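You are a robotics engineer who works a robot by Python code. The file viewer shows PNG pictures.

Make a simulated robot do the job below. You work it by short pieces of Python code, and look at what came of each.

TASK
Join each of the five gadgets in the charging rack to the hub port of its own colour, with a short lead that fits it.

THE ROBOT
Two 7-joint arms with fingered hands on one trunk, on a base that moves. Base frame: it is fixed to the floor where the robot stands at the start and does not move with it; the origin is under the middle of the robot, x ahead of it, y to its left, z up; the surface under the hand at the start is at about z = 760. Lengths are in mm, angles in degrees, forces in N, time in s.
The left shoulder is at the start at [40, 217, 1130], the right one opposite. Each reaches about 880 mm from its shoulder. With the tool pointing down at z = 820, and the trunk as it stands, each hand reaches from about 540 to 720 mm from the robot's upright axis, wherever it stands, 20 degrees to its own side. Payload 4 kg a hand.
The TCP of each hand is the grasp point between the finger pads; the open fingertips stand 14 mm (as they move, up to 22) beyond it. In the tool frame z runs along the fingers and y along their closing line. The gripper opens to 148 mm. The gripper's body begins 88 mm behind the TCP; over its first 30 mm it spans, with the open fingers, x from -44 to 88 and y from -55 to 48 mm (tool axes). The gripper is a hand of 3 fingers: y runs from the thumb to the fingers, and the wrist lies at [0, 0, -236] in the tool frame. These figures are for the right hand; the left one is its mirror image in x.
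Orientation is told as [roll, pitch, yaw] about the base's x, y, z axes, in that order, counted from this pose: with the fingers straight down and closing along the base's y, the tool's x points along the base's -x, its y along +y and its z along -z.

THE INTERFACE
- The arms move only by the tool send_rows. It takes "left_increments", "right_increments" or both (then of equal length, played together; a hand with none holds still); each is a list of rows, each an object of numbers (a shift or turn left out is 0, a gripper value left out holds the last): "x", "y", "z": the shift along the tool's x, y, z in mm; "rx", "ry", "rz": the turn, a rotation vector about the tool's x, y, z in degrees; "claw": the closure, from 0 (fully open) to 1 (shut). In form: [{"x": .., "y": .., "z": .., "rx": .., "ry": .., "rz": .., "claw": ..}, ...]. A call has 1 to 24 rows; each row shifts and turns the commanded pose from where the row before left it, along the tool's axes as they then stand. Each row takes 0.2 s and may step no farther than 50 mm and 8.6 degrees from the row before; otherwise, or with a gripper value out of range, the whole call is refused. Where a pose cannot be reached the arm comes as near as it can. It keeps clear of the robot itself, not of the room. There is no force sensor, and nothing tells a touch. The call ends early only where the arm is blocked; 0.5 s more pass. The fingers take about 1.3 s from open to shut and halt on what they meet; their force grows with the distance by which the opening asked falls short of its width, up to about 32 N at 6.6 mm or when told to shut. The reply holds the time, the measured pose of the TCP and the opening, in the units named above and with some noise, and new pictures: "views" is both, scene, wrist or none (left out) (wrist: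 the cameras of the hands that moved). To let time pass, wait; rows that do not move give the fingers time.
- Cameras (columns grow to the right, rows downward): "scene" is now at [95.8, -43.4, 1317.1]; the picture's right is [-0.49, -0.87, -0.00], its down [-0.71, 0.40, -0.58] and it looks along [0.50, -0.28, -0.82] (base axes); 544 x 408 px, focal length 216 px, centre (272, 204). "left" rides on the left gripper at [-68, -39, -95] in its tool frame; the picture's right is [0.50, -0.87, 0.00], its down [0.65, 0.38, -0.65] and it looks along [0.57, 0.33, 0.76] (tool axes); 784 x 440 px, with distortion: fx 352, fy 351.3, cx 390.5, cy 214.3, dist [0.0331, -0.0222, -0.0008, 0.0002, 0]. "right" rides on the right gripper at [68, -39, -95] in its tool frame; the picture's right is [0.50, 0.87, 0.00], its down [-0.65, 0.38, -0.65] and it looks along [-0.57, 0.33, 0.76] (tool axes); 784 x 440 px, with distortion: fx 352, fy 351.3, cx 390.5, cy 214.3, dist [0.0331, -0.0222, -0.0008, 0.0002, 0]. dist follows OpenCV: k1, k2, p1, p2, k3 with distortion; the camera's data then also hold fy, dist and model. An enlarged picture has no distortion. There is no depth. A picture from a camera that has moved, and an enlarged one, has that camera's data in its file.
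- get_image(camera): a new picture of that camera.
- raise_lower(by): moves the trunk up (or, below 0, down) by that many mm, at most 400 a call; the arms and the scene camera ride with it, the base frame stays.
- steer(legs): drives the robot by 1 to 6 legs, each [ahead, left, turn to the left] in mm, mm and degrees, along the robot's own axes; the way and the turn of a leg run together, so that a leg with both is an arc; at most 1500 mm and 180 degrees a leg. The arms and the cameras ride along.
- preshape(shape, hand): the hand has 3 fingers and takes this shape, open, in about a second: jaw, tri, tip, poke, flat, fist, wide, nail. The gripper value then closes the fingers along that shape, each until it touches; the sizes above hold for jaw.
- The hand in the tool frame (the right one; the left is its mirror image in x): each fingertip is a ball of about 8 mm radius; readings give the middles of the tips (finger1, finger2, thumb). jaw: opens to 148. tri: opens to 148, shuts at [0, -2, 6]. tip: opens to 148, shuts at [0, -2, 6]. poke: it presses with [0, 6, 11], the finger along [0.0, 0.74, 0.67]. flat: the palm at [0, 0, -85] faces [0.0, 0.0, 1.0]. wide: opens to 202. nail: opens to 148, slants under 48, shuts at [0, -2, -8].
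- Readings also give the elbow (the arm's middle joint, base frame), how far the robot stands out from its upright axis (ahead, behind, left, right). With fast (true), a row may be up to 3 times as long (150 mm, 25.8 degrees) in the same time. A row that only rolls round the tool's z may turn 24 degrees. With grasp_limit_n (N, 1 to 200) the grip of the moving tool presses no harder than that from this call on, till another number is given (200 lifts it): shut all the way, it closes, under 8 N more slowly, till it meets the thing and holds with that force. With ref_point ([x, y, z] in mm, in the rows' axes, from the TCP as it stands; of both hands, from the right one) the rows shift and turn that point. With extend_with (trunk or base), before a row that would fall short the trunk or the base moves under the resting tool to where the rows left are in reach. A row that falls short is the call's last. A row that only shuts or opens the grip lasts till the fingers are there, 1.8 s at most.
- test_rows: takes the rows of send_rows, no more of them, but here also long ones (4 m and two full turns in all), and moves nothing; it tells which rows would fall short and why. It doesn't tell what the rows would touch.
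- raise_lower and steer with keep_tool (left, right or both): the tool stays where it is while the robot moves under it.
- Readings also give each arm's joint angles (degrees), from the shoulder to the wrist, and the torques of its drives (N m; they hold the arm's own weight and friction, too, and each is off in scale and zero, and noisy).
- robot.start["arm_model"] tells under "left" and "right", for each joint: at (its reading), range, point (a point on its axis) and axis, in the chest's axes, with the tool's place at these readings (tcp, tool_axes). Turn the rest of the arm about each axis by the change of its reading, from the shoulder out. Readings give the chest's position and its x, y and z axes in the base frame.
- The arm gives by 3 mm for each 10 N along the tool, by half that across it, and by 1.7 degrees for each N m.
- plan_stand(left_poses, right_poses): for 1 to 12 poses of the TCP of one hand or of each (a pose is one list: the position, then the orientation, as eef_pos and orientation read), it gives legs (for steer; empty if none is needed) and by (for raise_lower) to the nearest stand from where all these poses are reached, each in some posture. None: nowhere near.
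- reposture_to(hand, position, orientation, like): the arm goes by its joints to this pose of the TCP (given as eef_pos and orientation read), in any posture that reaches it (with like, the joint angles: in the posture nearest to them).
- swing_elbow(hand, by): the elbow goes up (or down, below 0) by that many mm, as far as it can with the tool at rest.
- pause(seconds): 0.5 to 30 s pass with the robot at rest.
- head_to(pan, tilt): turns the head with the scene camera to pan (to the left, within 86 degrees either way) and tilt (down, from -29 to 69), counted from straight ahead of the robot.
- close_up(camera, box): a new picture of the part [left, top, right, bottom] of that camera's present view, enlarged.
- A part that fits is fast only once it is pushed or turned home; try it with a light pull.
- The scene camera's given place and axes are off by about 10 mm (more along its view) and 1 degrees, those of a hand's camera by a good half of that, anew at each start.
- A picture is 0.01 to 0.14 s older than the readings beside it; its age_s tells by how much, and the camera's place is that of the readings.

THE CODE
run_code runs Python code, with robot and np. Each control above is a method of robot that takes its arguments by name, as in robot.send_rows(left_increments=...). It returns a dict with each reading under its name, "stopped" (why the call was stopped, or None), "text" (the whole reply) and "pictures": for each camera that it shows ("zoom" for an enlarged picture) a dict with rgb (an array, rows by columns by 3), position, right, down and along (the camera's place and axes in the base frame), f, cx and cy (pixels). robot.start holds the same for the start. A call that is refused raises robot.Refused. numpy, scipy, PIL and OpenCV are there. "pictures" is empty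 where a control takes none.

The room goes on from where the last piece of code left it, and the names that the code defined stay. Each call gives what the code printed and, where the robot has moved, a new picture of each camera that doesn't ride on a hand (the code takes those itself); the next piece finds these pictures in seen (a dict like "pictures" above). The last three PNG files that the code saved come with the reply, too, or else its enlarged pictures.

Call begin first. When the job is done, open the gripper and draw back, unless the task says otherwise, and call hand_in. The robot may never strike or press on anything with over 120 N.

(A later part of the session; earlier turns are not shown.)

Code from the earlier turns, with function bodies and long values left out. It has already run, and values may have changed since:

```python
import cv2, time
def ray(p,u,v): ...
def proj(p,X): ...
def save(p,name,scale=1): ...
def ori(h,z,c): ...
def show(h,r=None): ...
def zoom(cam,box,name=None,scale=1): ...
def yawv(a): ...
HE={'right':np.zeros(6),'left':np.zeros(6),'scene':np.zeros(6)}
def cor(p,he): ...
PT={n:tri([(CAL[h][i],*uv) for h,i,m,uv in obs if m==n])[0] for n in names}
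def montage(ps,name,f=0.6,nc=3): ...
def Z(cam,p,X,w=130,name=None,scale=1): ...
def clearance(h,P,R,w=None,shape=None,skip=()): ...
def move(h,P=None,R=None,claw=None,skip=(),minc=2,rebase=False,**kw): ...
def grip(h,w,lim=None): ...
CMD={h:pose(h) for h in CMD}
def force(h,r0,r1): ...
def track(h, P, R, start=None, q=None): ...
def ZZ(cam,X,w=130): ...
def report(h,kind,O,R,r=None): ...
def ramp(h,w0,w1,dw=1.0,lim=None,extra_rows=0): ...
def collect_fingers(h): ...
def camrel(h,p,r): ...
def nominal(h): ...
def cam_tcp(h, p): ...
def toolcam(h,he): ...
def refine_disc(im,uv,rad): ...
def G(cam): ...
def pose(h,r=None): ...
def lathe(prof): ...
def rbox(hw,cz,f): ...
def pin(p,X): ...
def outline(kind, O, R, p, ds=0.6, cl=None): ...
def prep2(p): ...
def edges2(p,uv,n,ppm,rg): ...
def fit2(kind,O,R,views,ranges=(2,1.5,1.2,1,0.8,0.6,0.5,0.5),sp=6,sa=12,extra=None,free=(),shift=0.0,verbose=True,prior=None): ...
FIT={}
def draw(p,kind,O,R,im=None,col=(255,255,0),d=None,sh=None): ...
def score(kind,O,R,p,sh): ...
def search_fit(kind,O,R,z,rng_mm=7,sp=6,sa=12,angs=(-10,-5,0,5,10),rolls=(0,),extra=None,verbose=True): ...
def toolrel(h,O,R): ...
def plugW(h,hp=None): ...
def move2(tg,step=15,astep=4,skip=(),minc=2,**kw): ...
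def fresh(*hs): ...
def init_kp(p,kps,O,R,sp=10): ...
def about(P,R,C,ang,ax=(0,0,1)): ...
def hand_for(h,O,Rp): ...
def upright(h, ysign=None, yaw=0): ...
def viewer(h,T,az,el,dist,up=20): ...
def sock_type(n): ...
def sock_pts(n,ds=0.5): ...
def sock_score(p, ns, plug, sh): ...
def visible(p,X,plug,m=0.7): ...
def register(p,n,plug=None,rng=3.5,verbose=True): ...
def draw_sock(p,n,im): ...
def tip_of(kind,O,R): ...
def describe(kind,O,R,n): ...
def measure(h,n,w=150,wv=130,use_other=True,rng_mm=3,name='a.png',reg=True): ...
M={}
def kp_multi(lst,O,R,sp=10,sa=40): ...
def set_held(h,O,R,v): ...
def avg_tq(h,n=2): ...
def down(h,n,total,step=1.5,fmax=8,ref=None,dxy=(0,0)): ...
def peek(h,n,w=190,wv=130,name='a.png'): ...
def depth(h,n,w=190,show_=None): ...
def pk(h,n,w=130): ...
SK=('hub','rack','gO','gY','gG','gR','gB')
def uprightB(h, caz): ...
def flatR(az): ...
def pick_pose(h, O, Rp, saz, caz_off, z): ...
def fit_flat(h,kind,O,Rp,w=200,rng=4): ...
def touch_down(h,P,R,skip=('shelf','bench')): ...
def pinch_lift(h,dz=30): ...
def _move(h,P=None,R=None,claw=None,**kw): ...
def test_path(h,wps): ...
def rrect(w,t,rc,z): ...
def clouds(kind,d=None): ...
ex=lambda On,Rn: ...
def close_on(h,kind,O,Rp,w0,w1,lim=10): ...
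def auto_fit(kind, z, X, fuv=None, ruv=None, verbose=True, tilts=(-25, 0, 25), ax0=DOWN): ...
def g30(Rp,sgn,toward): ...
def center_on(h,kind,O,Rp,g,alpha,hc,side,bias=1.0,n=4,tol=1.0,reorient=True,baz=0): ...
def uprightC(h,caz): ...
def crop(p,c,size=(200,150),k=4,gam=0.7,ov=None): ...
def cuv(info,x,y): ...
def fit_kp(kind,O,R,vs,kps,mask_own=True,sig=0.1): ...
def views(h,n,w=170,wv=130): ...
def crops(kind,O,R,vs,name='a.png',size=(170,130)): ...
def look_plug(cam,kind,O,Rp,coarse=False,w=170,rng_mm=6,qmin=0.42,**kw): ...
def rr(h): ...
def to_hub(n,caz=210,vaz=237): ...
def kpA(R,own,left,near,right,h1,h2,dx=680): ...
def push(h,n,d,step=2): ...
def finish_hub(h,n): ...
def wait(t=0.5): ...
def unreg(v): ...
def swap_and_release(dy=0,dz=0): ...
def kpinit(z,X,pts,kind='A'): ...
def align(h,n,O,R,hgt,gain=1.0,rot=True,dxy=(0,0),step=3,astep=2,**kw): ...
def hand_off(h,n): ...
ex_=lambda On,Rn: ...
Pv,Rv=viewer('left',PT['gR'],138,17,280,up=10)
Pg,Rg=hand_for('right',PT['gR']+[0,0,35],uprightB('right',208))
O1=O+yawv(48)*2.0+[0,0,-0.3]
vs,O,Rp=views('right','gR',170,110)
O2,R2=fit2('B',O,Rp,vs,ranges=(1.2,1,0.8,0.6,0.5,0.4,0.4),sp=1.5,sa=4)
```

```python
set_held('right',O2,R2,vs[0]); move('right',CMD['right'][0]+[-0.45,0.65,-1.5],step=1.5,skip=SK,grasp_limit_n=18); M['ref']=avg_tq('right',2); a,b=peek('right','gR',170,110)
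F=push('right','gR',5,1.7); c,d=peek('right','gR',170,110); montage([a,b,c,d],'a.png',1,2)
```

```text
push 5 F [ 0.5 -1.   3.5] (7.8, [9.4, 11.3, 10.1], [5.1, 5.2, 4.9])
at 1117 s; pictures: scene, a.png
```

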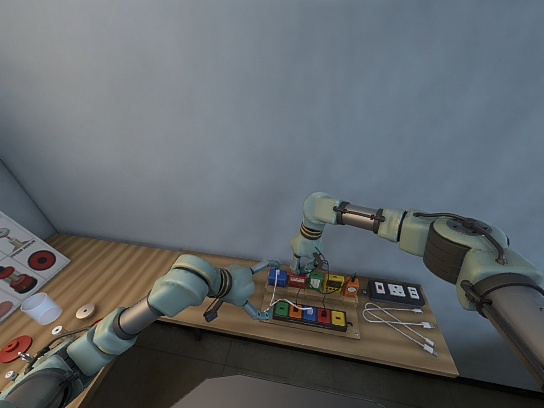

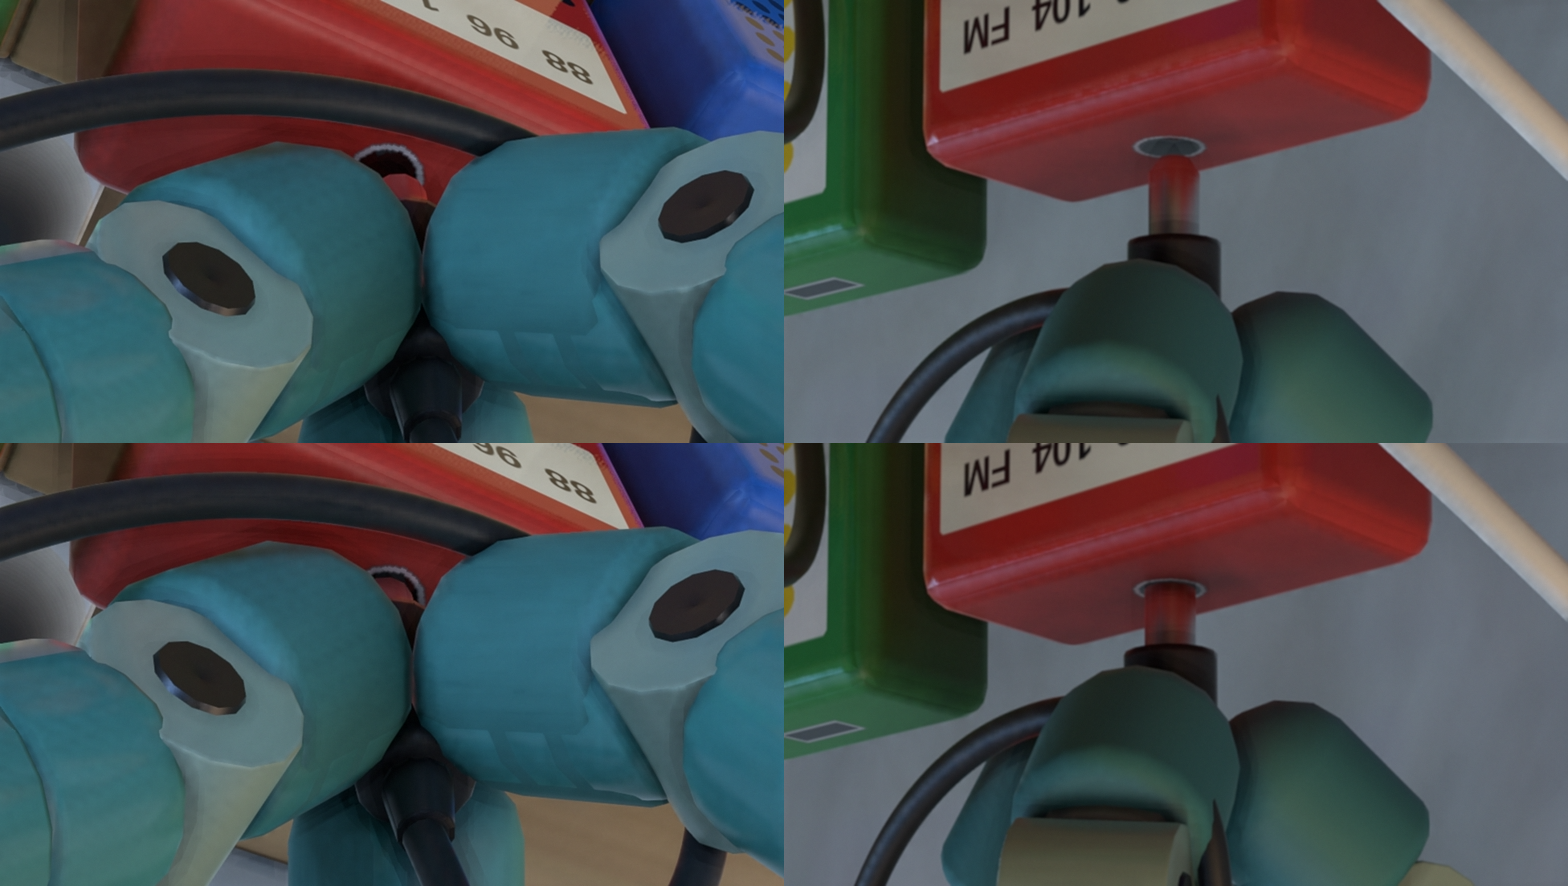

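```python
move('right',CMD['right'][0]+[0.1,-0.3,-5],step=2,skip=SK); print(force('right',M['ref'],avg_tq('right',1)).round(1)); a,b=peek('right','gR',170,110)
F=push('right','gR',5,2); c,d=peek('right','gR',170,110); montage([a,b,c,d],'a.png',1,2)
```

```text
[-0.1 -1.3  7.9]
push 5 F [-0.2 -1.7  8.9] (7.9, [9.4, 11.3, 9.5], [5.1, 5.2, 4.7])
at 1120 s; pictures: scene, a.png
```

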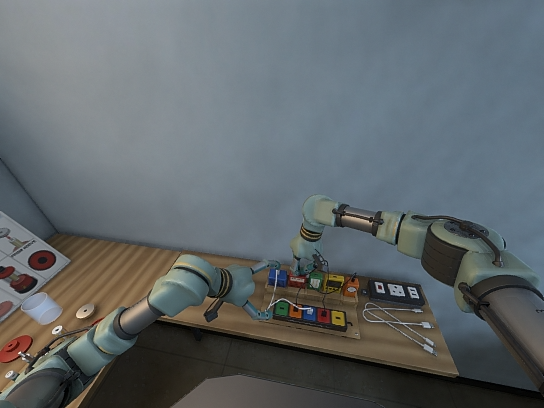

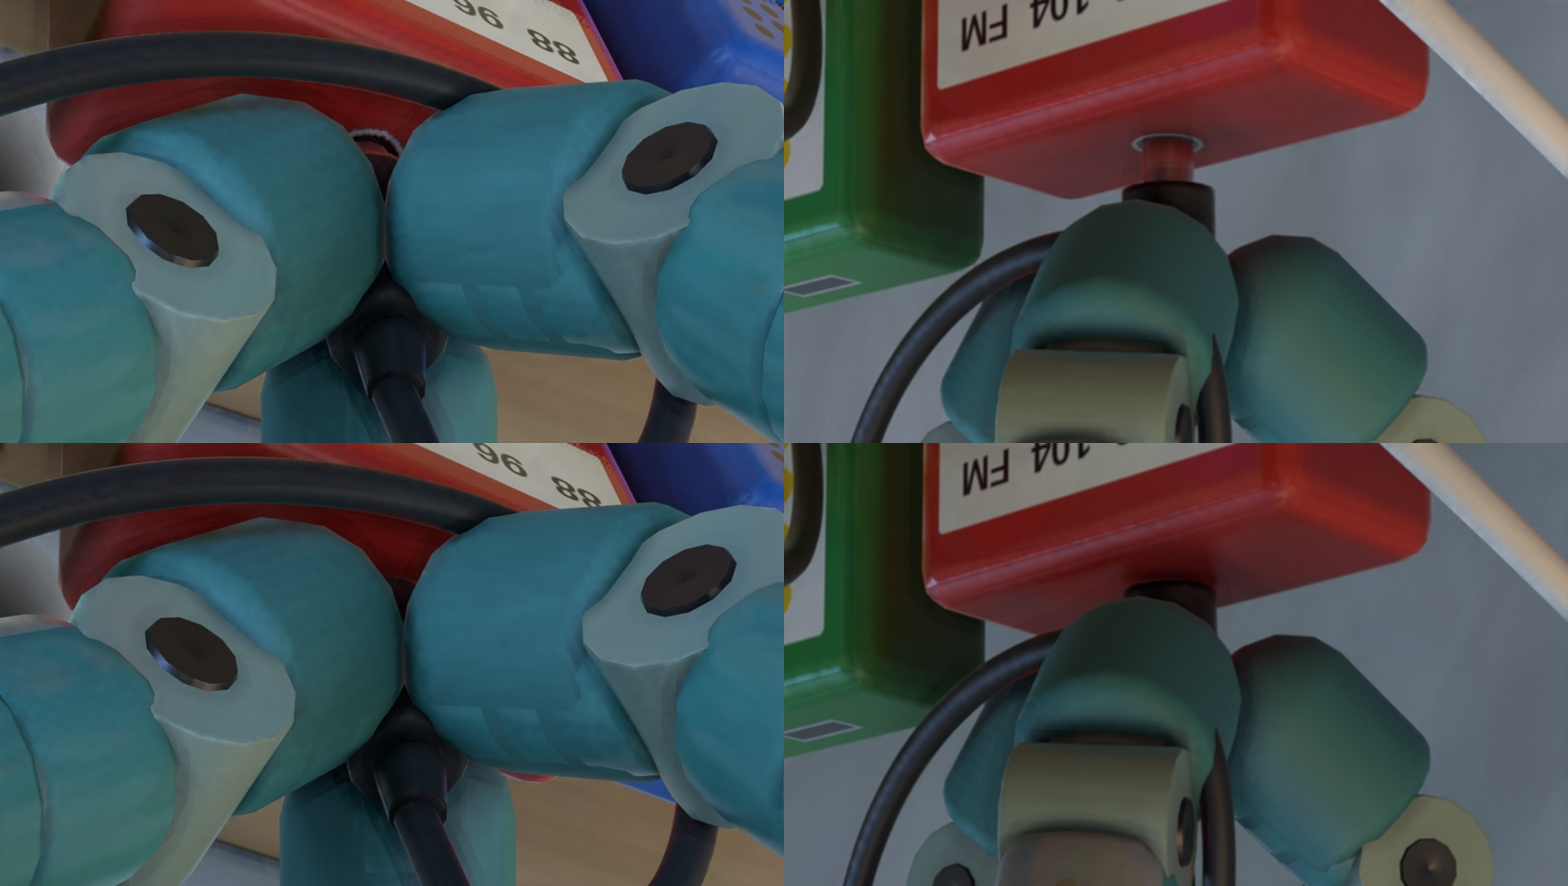

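```python
F=push('right','gR',1.5)
move('right',CMD['right'][0]+[0,0,F[2]/2.4],step=2,skip=SK); print(force('right',M['ref'],avg_tq('right',1)).round(1))
ramp('right',6,22,2); wait(0.4); a,b=peek('right','gR',190,130)
move('right',CMD['right'][0]+[0,0,22],step=5,skip=SK); ramp('right',22,30,3)
move('right',CMD['right'][0]+[0,0,30],step=5,skip=SK); wait(0.4)
c=G('right'); d=ZZ('left',PT['gR']+[0,0,30],260); montage([a,b,c,d],'a.png',1,2)
```

```text
push 1.5 F [-0.5 -2.6 10.8] (7.9, [9.4, 11.3, 9.5], [5.1, 5.2, 4.3])
[ 0.6 -0.2  2.7]
at 1130 s; pictures: scene, a.png
```

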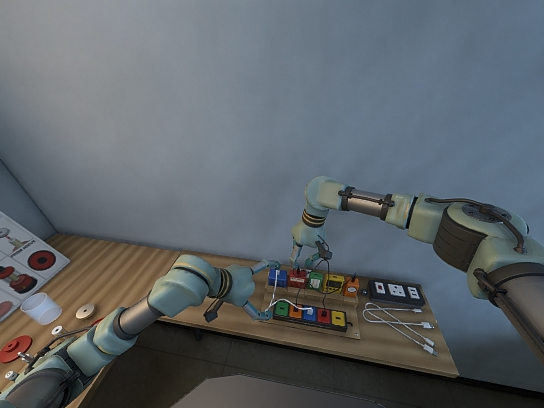

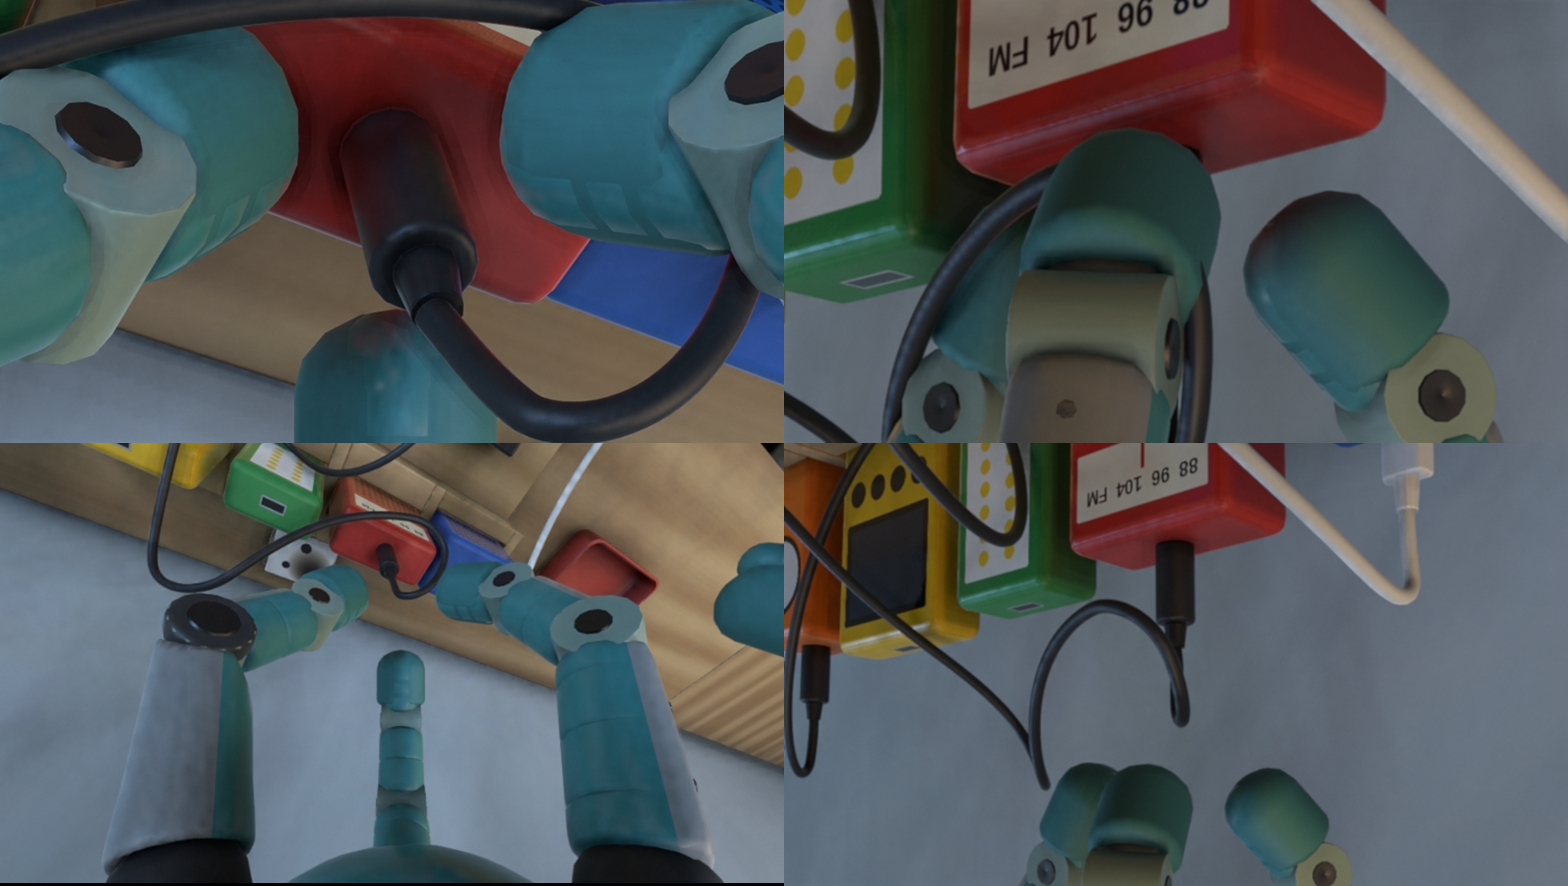

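```python
r=move('right',CMD['right'][0]+[-10,0,50],step=10,skip=SK); 
r=move('right',[500,-60,1030],ori('right',[0.0,0.05,-1],yawv(200)),claw=0.0,step=15,astep=4); wait(0.5)
p1=G('right'); p2=G('left'); z1=zoom('scene',[240,250,380,355]); z2=Z('left',p2,np.array([510,-20,870.]),330); z3=Z('right',p1,np.array([520,-30,870.]),420)
save(z1,'a.png',2); montage([z2,z3],'b.png',1,2); montage([p2,p1],'c.png',1,2)
```

```text
at 1134 s; pictures: scene, a.png, b.png, c.png
```

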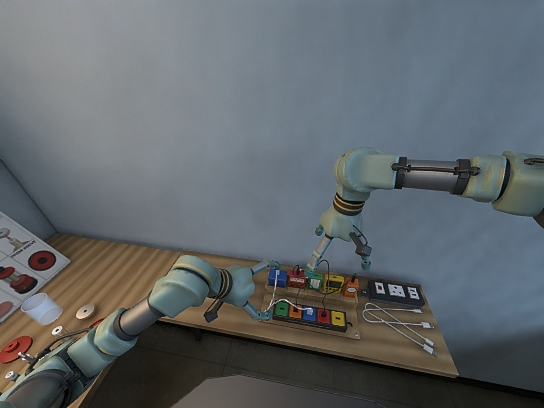

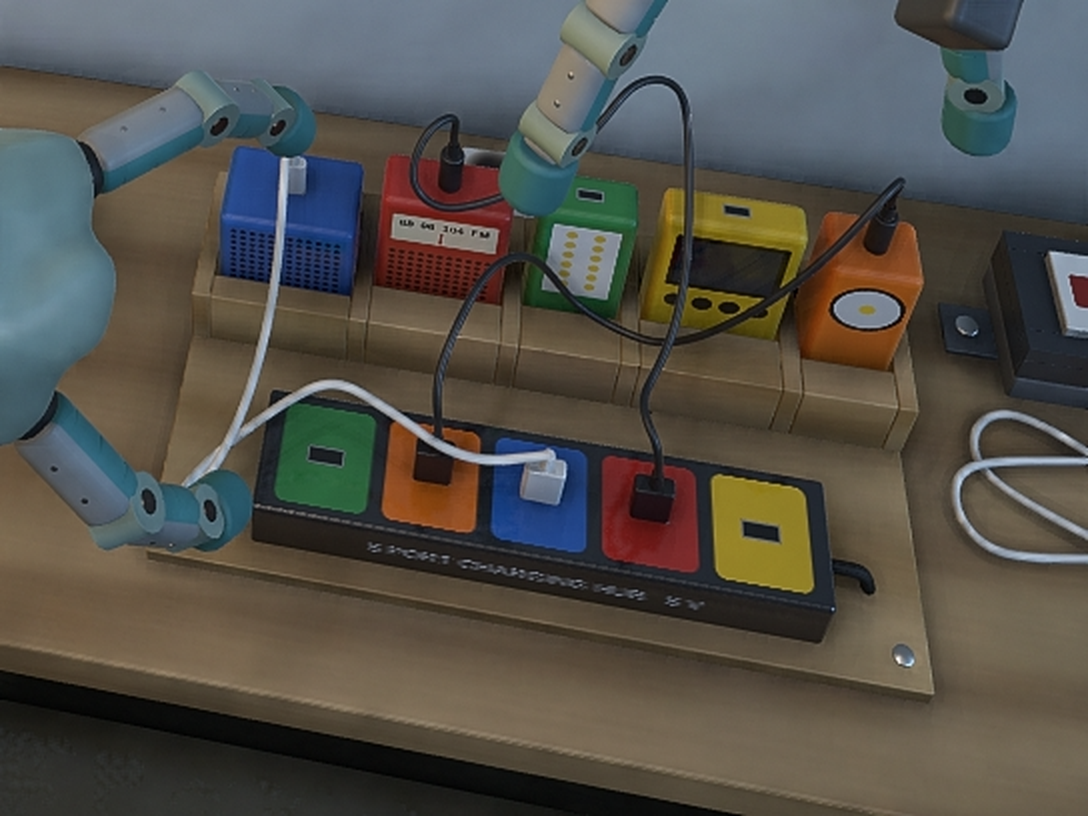

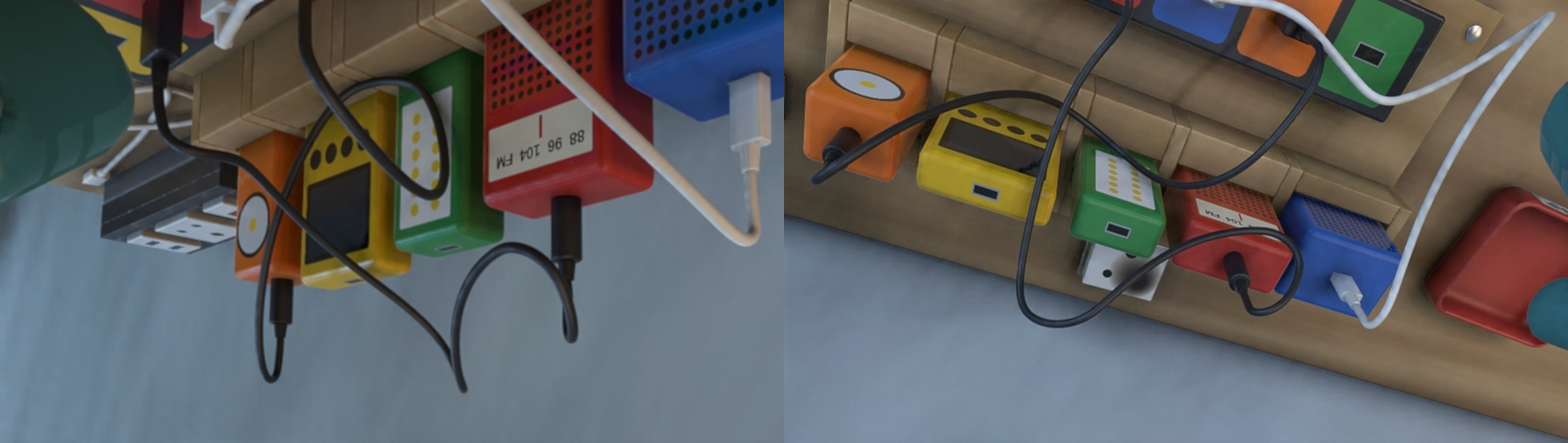

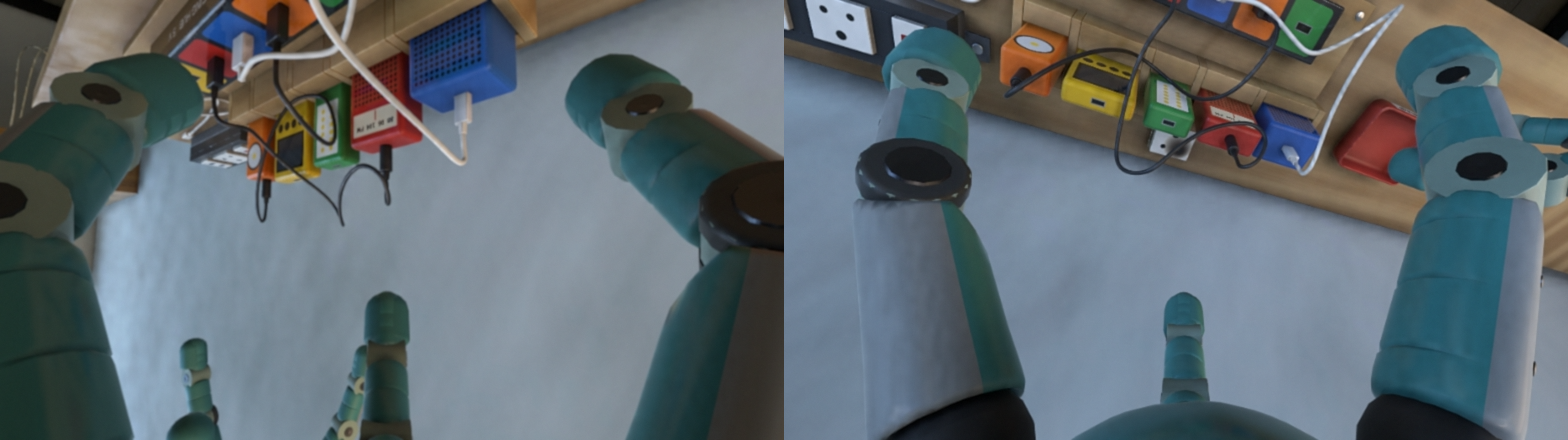

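```python
def resamp(pl,n):
    pl=np.array(pl,float); s=np.r_[0,np.cumsum(np.linalg.norm(np.diff(pl,axis=0),axis=1))]; t=np.linspace(0,s[-1],n); return np.stack([np.interp(t,s,pl[:,k]) for k in range(pl.shape[1])],1)
def cord3(pa,la,pb,lb,n=70):
    A=resamp(la,n); B=resamp(lb,n); ra=[ray(pa,*u) for u in A]; rb=[ray(pb,*u) for u in B]; Cc=np.zeros((n,n)); X=np.zeros((n,n,3))
    for i,(o1,d1) in enumerate(ra):
        for j,(o2,d2) in enumerate(rb):
            t=np.linalg.lstsq(np.stack([d1,-d2],1),o2-o1,rcond=None)[0]; a=o1+d1*t[0]; b=o2+d2*t[1]; Cc[i,j]=np.linalg.norm(a-b); X[i,j]=(a+b)/2
    D=np.full((n+1,n+1),1e9); D[0,0]=0
    for i in range(n):
        for j in range(n): D[i+1,j+1]=Cc[i,j]+min(D[i,j],D[i,j+1]+1,D[i+1,j]+1)
    i=j=n; path=[]
    while i>0 and j>0:
        path.append((i-1,j-1)); k=np.argmin([D[i-1,j-1],D[i-1,j]+1,D[i,j-1]+1]); i-=k in(0,1); j-=k in(0,2)
    path=path[::-1]; print('mean gap',np.mean([Cc[p] for p in path]).round(1)); return resamp([X[p] for p in path],22)
red=cord3(z2,[(165,132),(190,150),(240,162),(300,222),(360,273),(420,320),(450,355),(464,392),(455,350),(460,300),(480,262),(512,247),(545,262),(570,305),(572,340),(567,300)],z3,[(346,0),(330,35),(300,70),(272,120),(250,190),(237,260),(238,305),(271,326),(310,305),(360,268),(410,238),(460,230),(505,243),(515,275),(495,305),(470,315),(458,290)])
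print(red.round(0))
z1c=cor(z1,HE['scene'])
blue=cord3(z1c,np.array([(548,452),(520,460),(470,458),(420,435),(370,400),(335,385),(290,405),(235,438),(195,478),(235,430),(262,350),(280,250),(285,160)])/2,z3,[(430,0),(470,0),(510,15),(545,55),(575,90),(600,101),(650,88),(710,55),(768,15),(700,110),(650,190),(620,270),(590,325)])
print(blue.round(0))
```

```text
mean gap 0.9
[[468. -68. 843.]
 [481. -68. 846.]
 [495. -74. 849.]
 [509. -79. 855.]
 [522. -82. 861.]
 [536. -83. 868.]
 [550. -83. 875.]
 [563. -82. 882.]
 [575. -80. 892.]
 [582. -74. 903.]
 [578. -64. 914.]
 [569. -54. 913.]
 [559. -45. 909.]
 [549. -35. 902.]
 [542. -25. 893.]
 [536. -13. 885.]
 [532.   1. 880.]
 [530.  16. 881.]
 [533.  27. 889.]
 [540.  26. 901.]
 [551.  18. 904.]
 [553.  12. 891.]]
mean gap 1.5
[[463. -35. 860.]
 [455. -30. 879.]
 [454. -14. 872.]
 [460.   3. 862.]
 [467.  22. 860.]
 [466.  35. 875.]
 [455.  35. 894.]
 [444.  34. 913.]
 [432.  33. 931.]
 [434.  36. 931.]
 [445.  46. 916.]
 [449.  58. 898.]
 [451.  70. 879.]
 [453.  81. 861.]
 [453.  92. 842.]
 [454.  95. 837.]
 [457.  85. 854.]
 [478.  81. 860.]
 [496.  79. 869.]
 [516.  79. 878.]
 [534.  79. 884.]
 [554.  81. 887.]]
at 1134 s; pictures: none, as the robot has not moved
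```

```python
r=move('left',CMD['left'][0]+[-10,50,60],step=15)
Pv,Rv=viewer('left',PT['hG']+[-10,10,45],110,22,300,up=15); print(Pv,track('left',Pv,Rv)); r=move('left',Pv,Rv,claw=0,step=15,astep=5)
r=move('right',[470,20,1020],ori('right',[0.0,0.05,-1],yawv(215)),step=15,astep=4); wait(0.5)
z2=ZZ('left',np.array([465,30,850.]),330); z3=ZZ('right',np.array([465,30,850.]),420); montage([z2,z3],'b.png',1,2)
```

```text
[400.15 206.79 937.38] (array([ 19.,  57., -23., 125., 105., -82., -64.]), 9)
at 1139 s; pictures: scene, b.png
```

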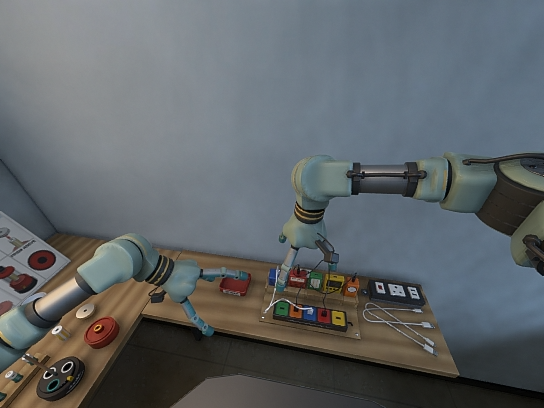

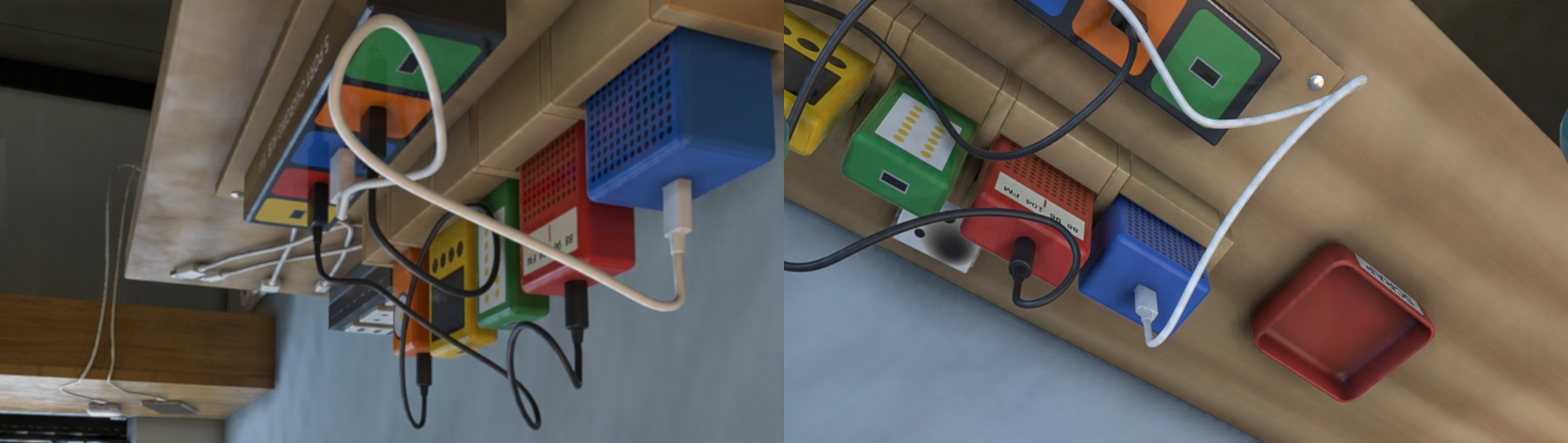

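```python
blue=cord3(z2,[(375,184),(410,178),(432,168),(440,140),(435,95),(415,42),(387,18),(355,35),(335,80),(340,130),(375,165),(440,203),(520,240),(600,275),(660,306),(680,290)],z3,[(328,0),(360,40),(385,88),(410,115),(440,125),(500,115),(550,98),(580,78),(540,102),(490,160),(440,220),(405,290),(372,343)])
print(blue.round(0))
```

```text
mean gap 1.0
[[464.  -3. 823.]
 [463.  10. 828.]
 [467.  23. 832.]
 [472.  36. 833.]
 [473.  49. 832.]
 [470.  62. 827.]
 [463.  73. 821.]
 [455.  84. 818.]
 [445.  92. 814.]
 [434.  98. 818.]
 [426.  96. 829.]
 [427.  90. 840.]
 [434.  84. 848.]
 [447.  80. 853.]
 [460.  77. 858.]
 [474.  76. 862.]
 [488.  74. 865.]
 [502.  75. 869.]
 [515.  76. 874.]
 [529.  77. 879.]
 [542.  77. 884.]
 [553.  80. 880.]]
at 1139 s; pictures: none, as the robot has not moved
```

```python
r=move('left',CMD['left'][0]+[0,20,30],step=15)
Rc_=ori('right',[0.12,0.05,-1],yawv(215)); Pa=np.array([572,-62,907.])
print({k:round(v) for k,v in clearance('right',Pa,Rc_,42).items()},test_path('right',[(Pa+[-5,0,60],Rc_),(Pa,Rc_)]))
r=move('right',Pa+[-8,0,70],Rc_,claw=1-42/148,step=15,astep=4); grip('right',42,3)
r=move('right',Pa+[-2,0,18],step=8); wait(0.4); p=G('right'); im=p['rgb'].copy()
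for X in red: cv2.circle(im,tuple(proj(p,np.array([X]))[0].astype(int)),2,(255,255,0),-1)
montage([im,ZZ('left',Pa,260)],'a.png',1,2)
```

```text
{'wall': 36, 'shelf': 129, 'bench': 543, 'plate': 123, 'hub': 109, 'rack': 91, 'gB': 106, 'gR': 44, 'gG': 24, 'gY': 24, 'gO': 55, 'tray': 247, 'strip': 158, 'other': 215} every row is in reach
at 1145 s; pictures: scene, a.png
```

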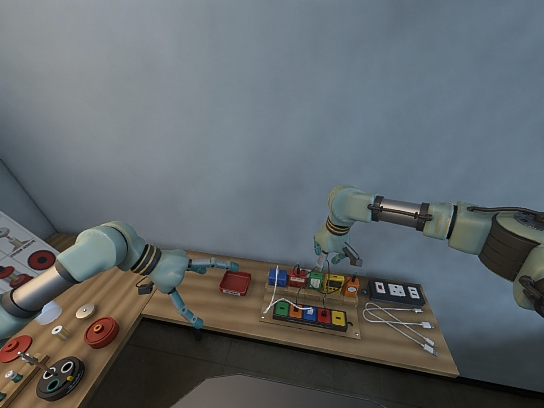

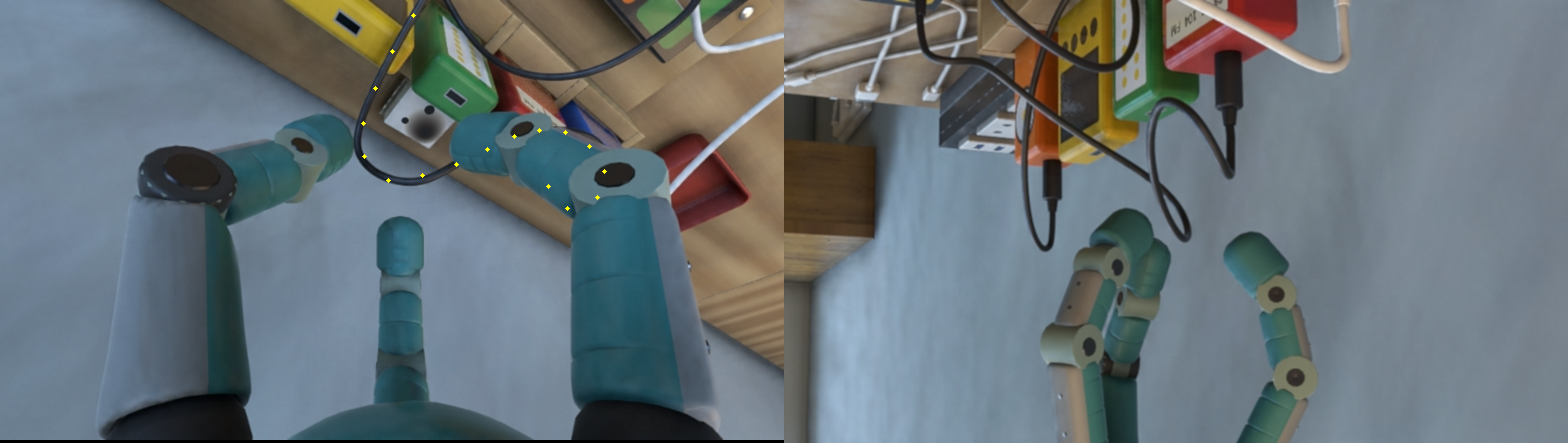

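```python
r=move('right',Pa+[1,0,-4],step=6); a=G('right'); ramp('right',42,8,3); grip('right',0,3); wait(0.4); print(rr('right'))
montage([a,G('right'),ZZ('left',Pa,260)],'a.png',1,2)
```

```text
(11.5, [10.3, 7.1, 10.7], [3.8, 4.7, 4.0])
at 1152 s; pictures: scene, a.png
```

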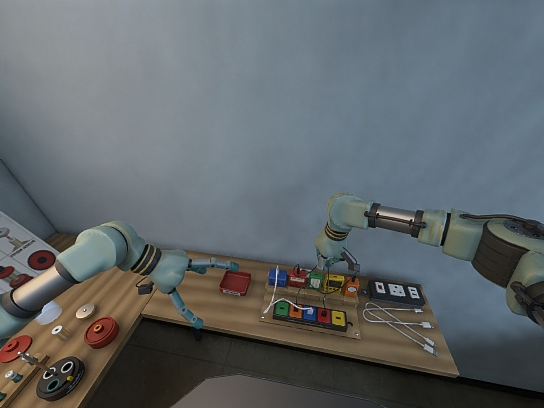

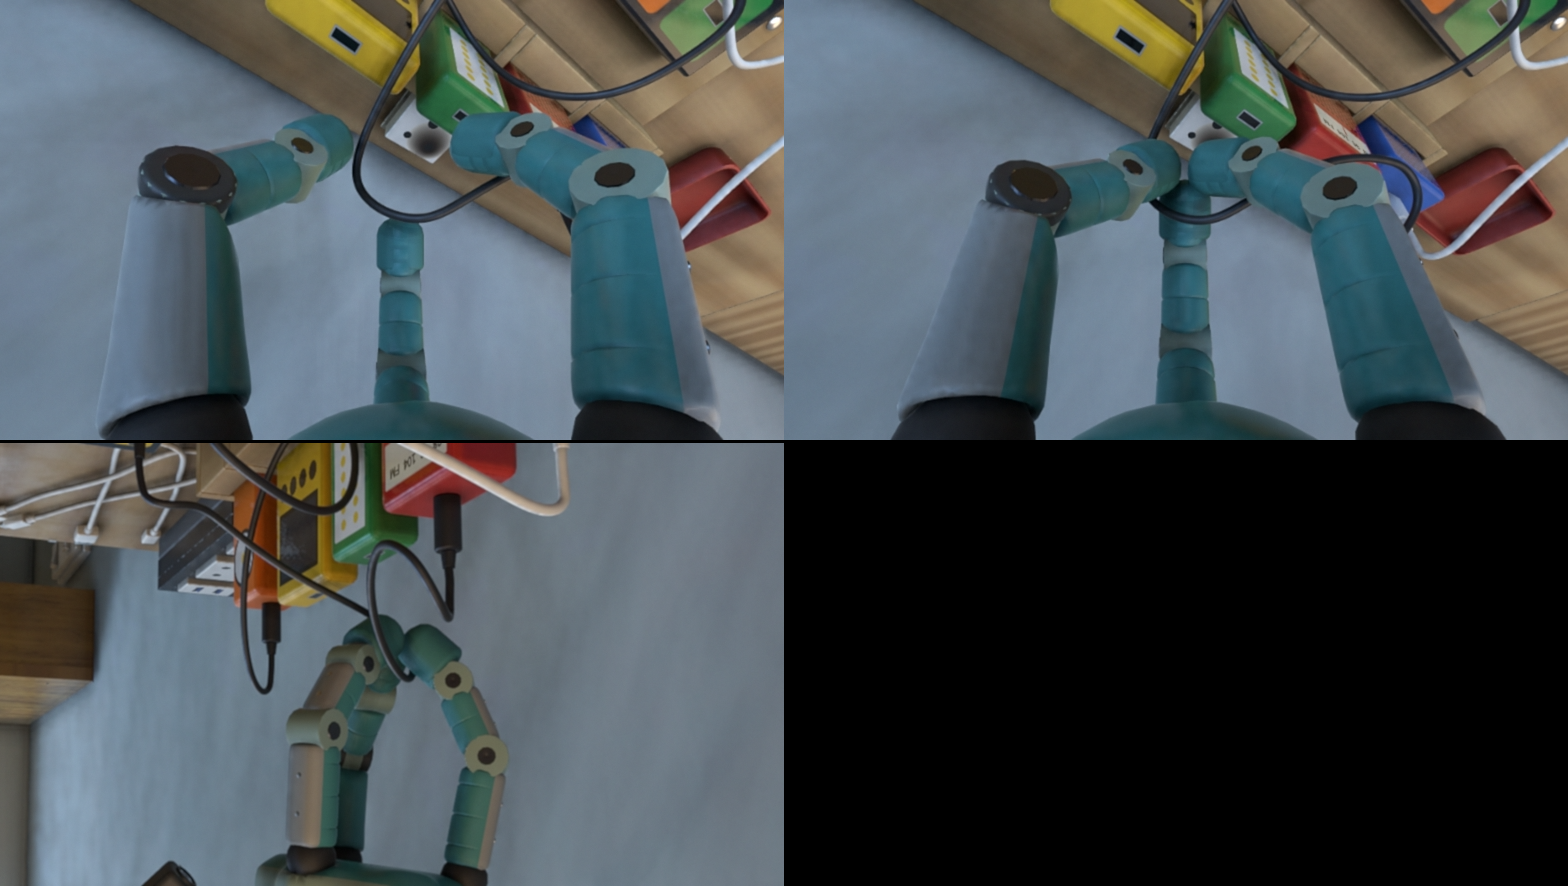

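```python
ims=[]; Rc2=ori('right',[0,0,-1],yawv(215))
for P in ([545,-55,955],[490,-35,965],[440,-15,930]):
    r=move('right',P,Rc2,step=6,astep=2); print(rr('right')); ims.append(ZZ('left',np.array([490,-30,890.]),330))
ims.append(G('right')); montage(ims,'a.png',1,2)
```

```text
(0.0, [8.0, 5.7, 5.2], [8.3, 8.9, 7.1])
(0.0, [8.0, 5.7, 5.2], [8.3, 8.9, 7.1])
(0.0, [8.0, 5.7, 5.2], [8.3, 8.9, 7.1])
at 1160 s; pictures: scene, a.png
```

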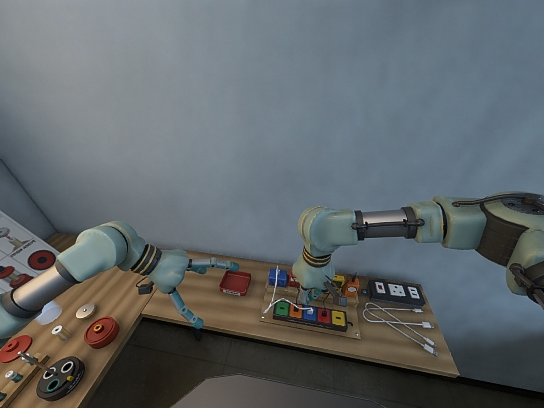

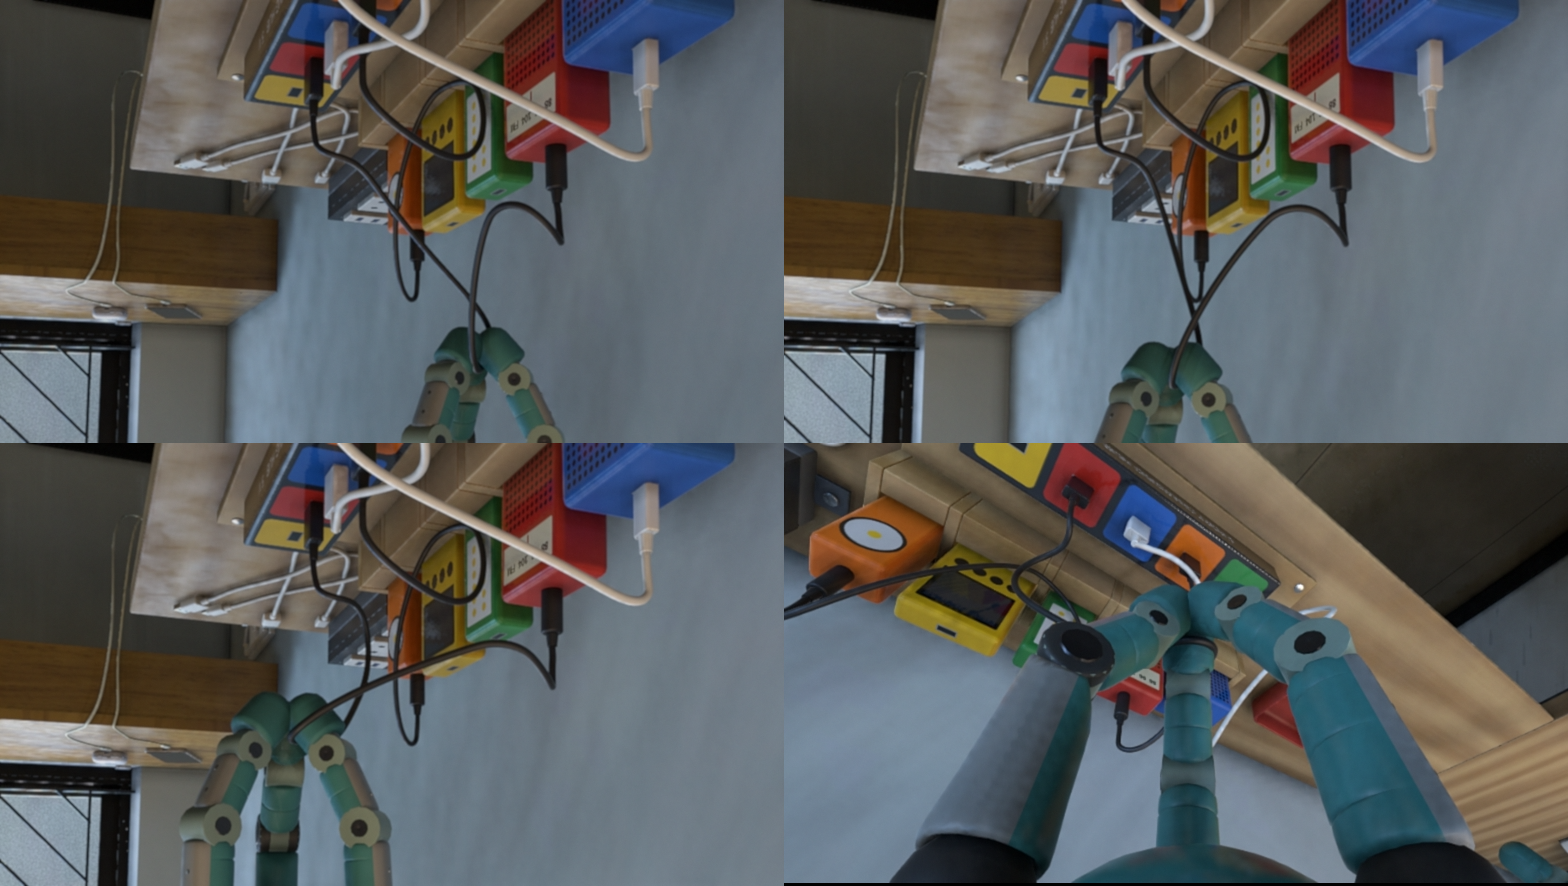

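```python
r=move('right',[412,-18,895],step=6); r=move('right',[402,-22,868],step=5); a=ZZ('left',np.array([470,-30,870.]),330)
ramp('right',2,40,3,lim=10); wait(0.5); b=ZZ('left',np.array([470,-30,870.]),330); c=G('right'); montage([a,b,c,zoom('scene',[220,240,400,375])],'a.png',1,2)
```

```text
at 1168 s; pictures: scene, a.png
```

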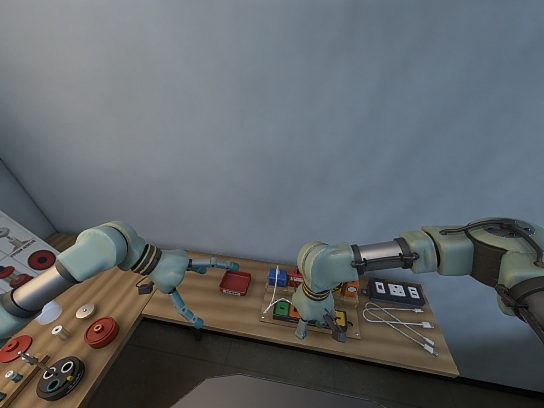

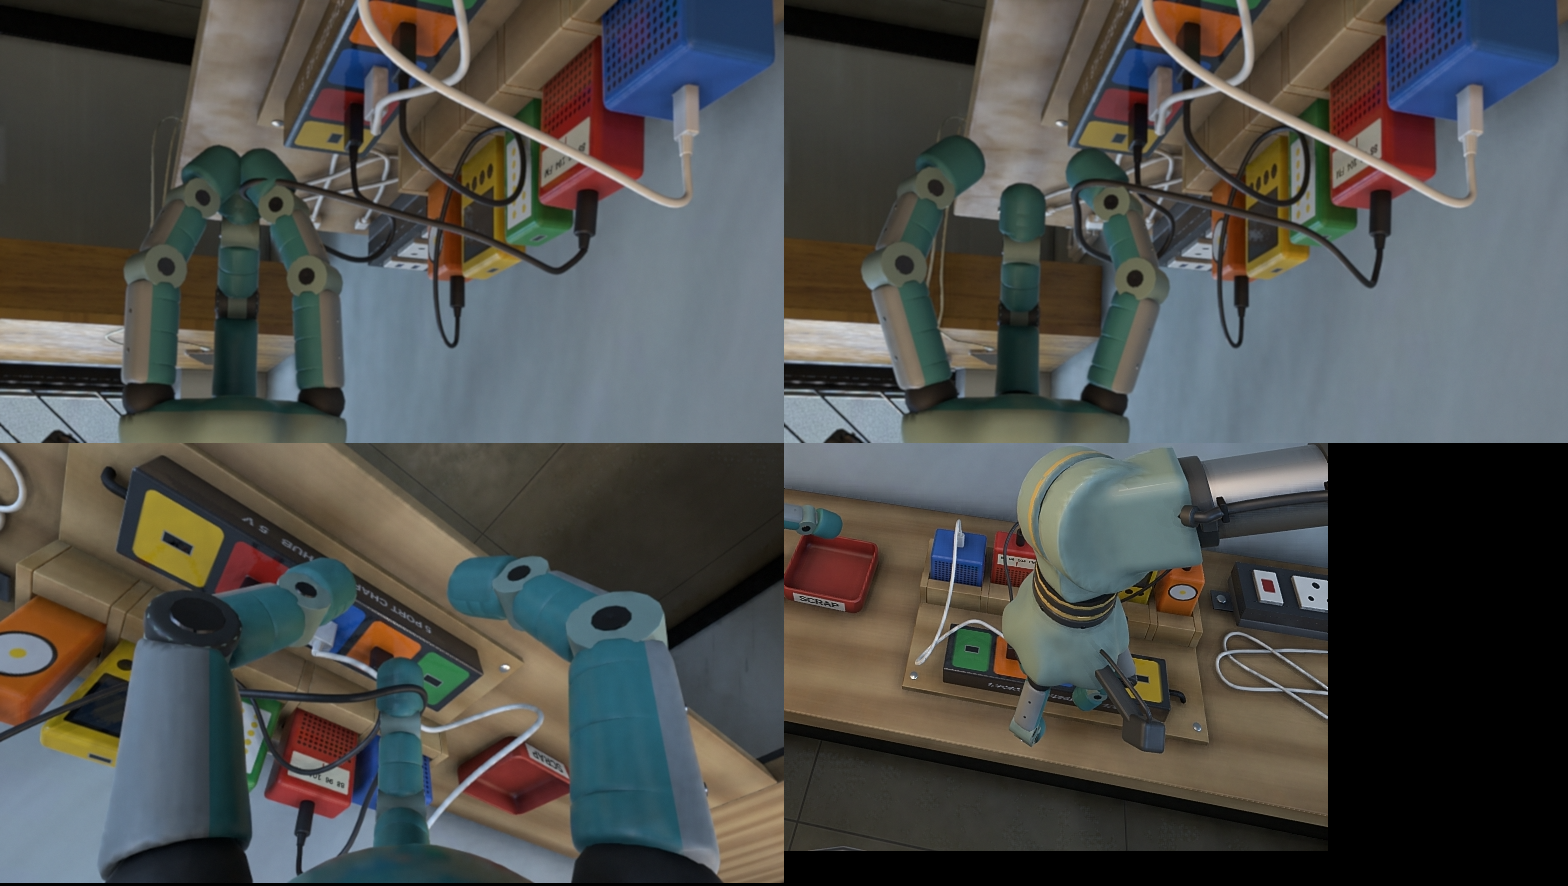

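```python
r=move('right',CMD['right'][0]+[16,10,10],step=5); a=G('right'); r=move('right',CMD['right'][0]+[10,6,45],step=5); wait(0.5); b=G('right')
r=move('right',[470,-40,1020],claw=0,step=12); wait(0.5)
z2=ZZ('left',np.array([480,-20,860.]),330); z3=ZZ('right',np.array([480,-20,860.]),420); montage([a,b,z2,z3],'a.png',1,2)
```

```text
at 1175 s; pictures: scene, a.png
```

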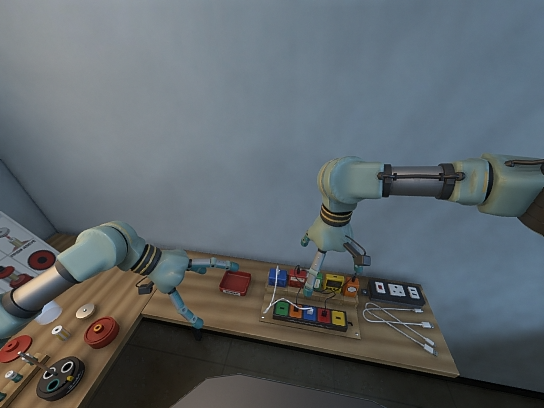

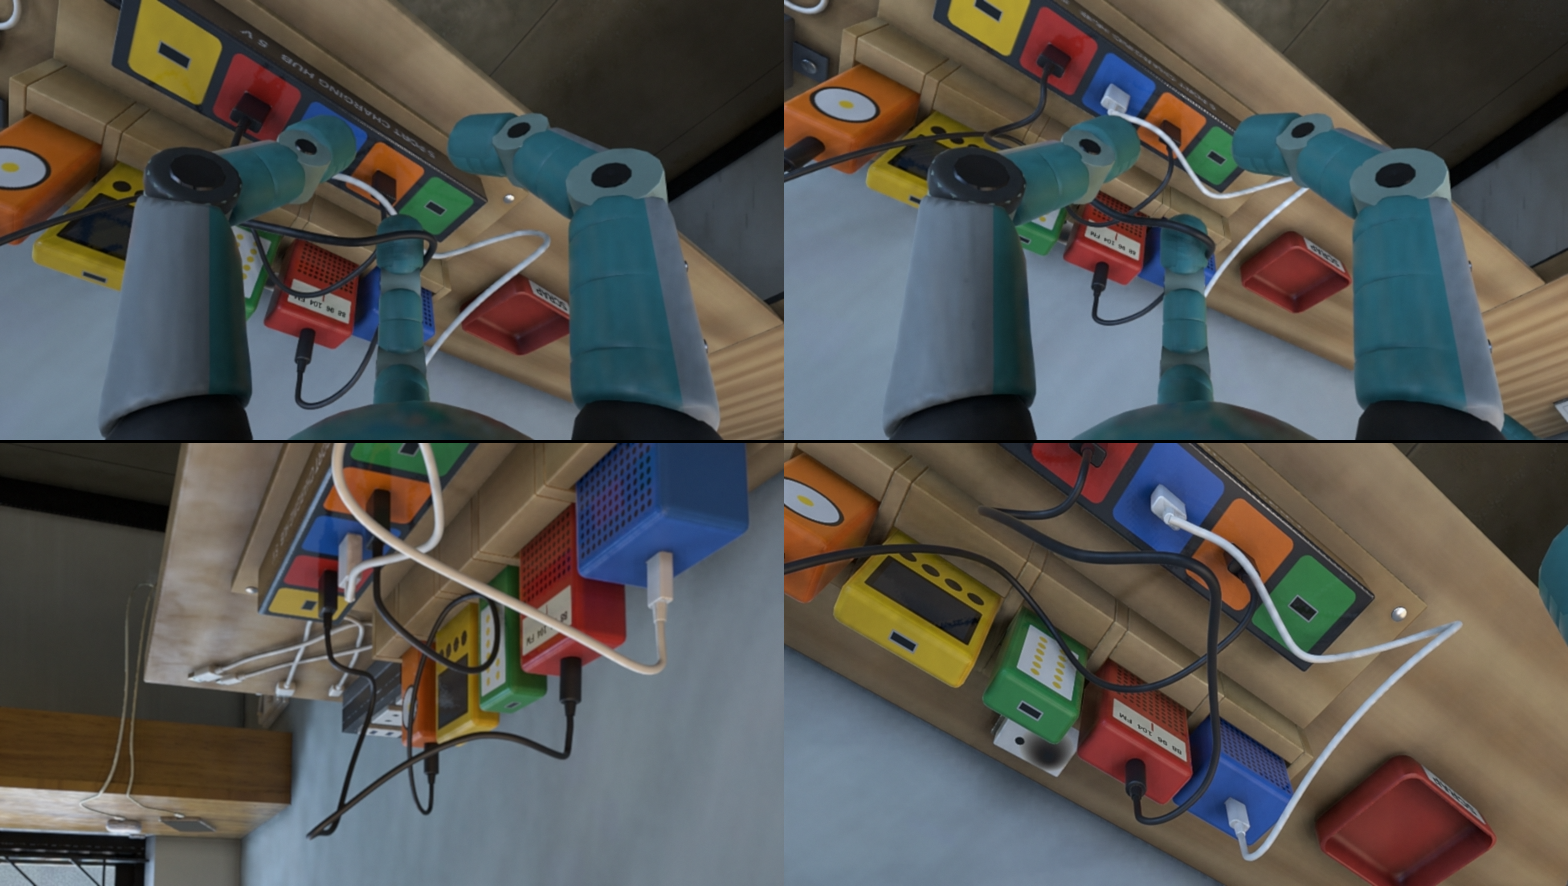

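```python
red=cord3(z2,[(329,190),(332,215),(350,226),(372,235),(368,275),(350,335),(332,385),(310,393),(340,367),(400,327),(450,302),(495,291),(535,303),(566,313),(570,275)],z3,[(302,25),(285,60),(250,73),(197,68),(240,90),(300,112),(360,115),(405,117),(430,145),(428,220),(433,300),(422,345),(390,375),(360,378),(353,345)])
print(red.round(0))
```

```text
mean gap 0.8
[[465. -74. 829.]
 [469. -75. 843.]
 [482. -79. 847.]
 [491. -90. 851.]
 [492. -99. 864.]
 [487. -94. 878.]
 [482. -88. 891.]
 [476. -80. 904.]
 [470. -73. 917.]
 [464. -66. 931.]
 [454. -55. 936.]
 [448. -42. 938.]
 [454. -30. 932.]
 [465. -21. 923.]
 [475. -12. 916.]
 [485.  -2. 909.]
 [496.   8. 903.]
 [508.  18. 900.]
 [522.  24. 902.]
 [538.  21. 905.]
 [551.  14. 900.]
 [552.  10. 884.]]
at 1175 s; pictures: none, as the robot has not moved
```

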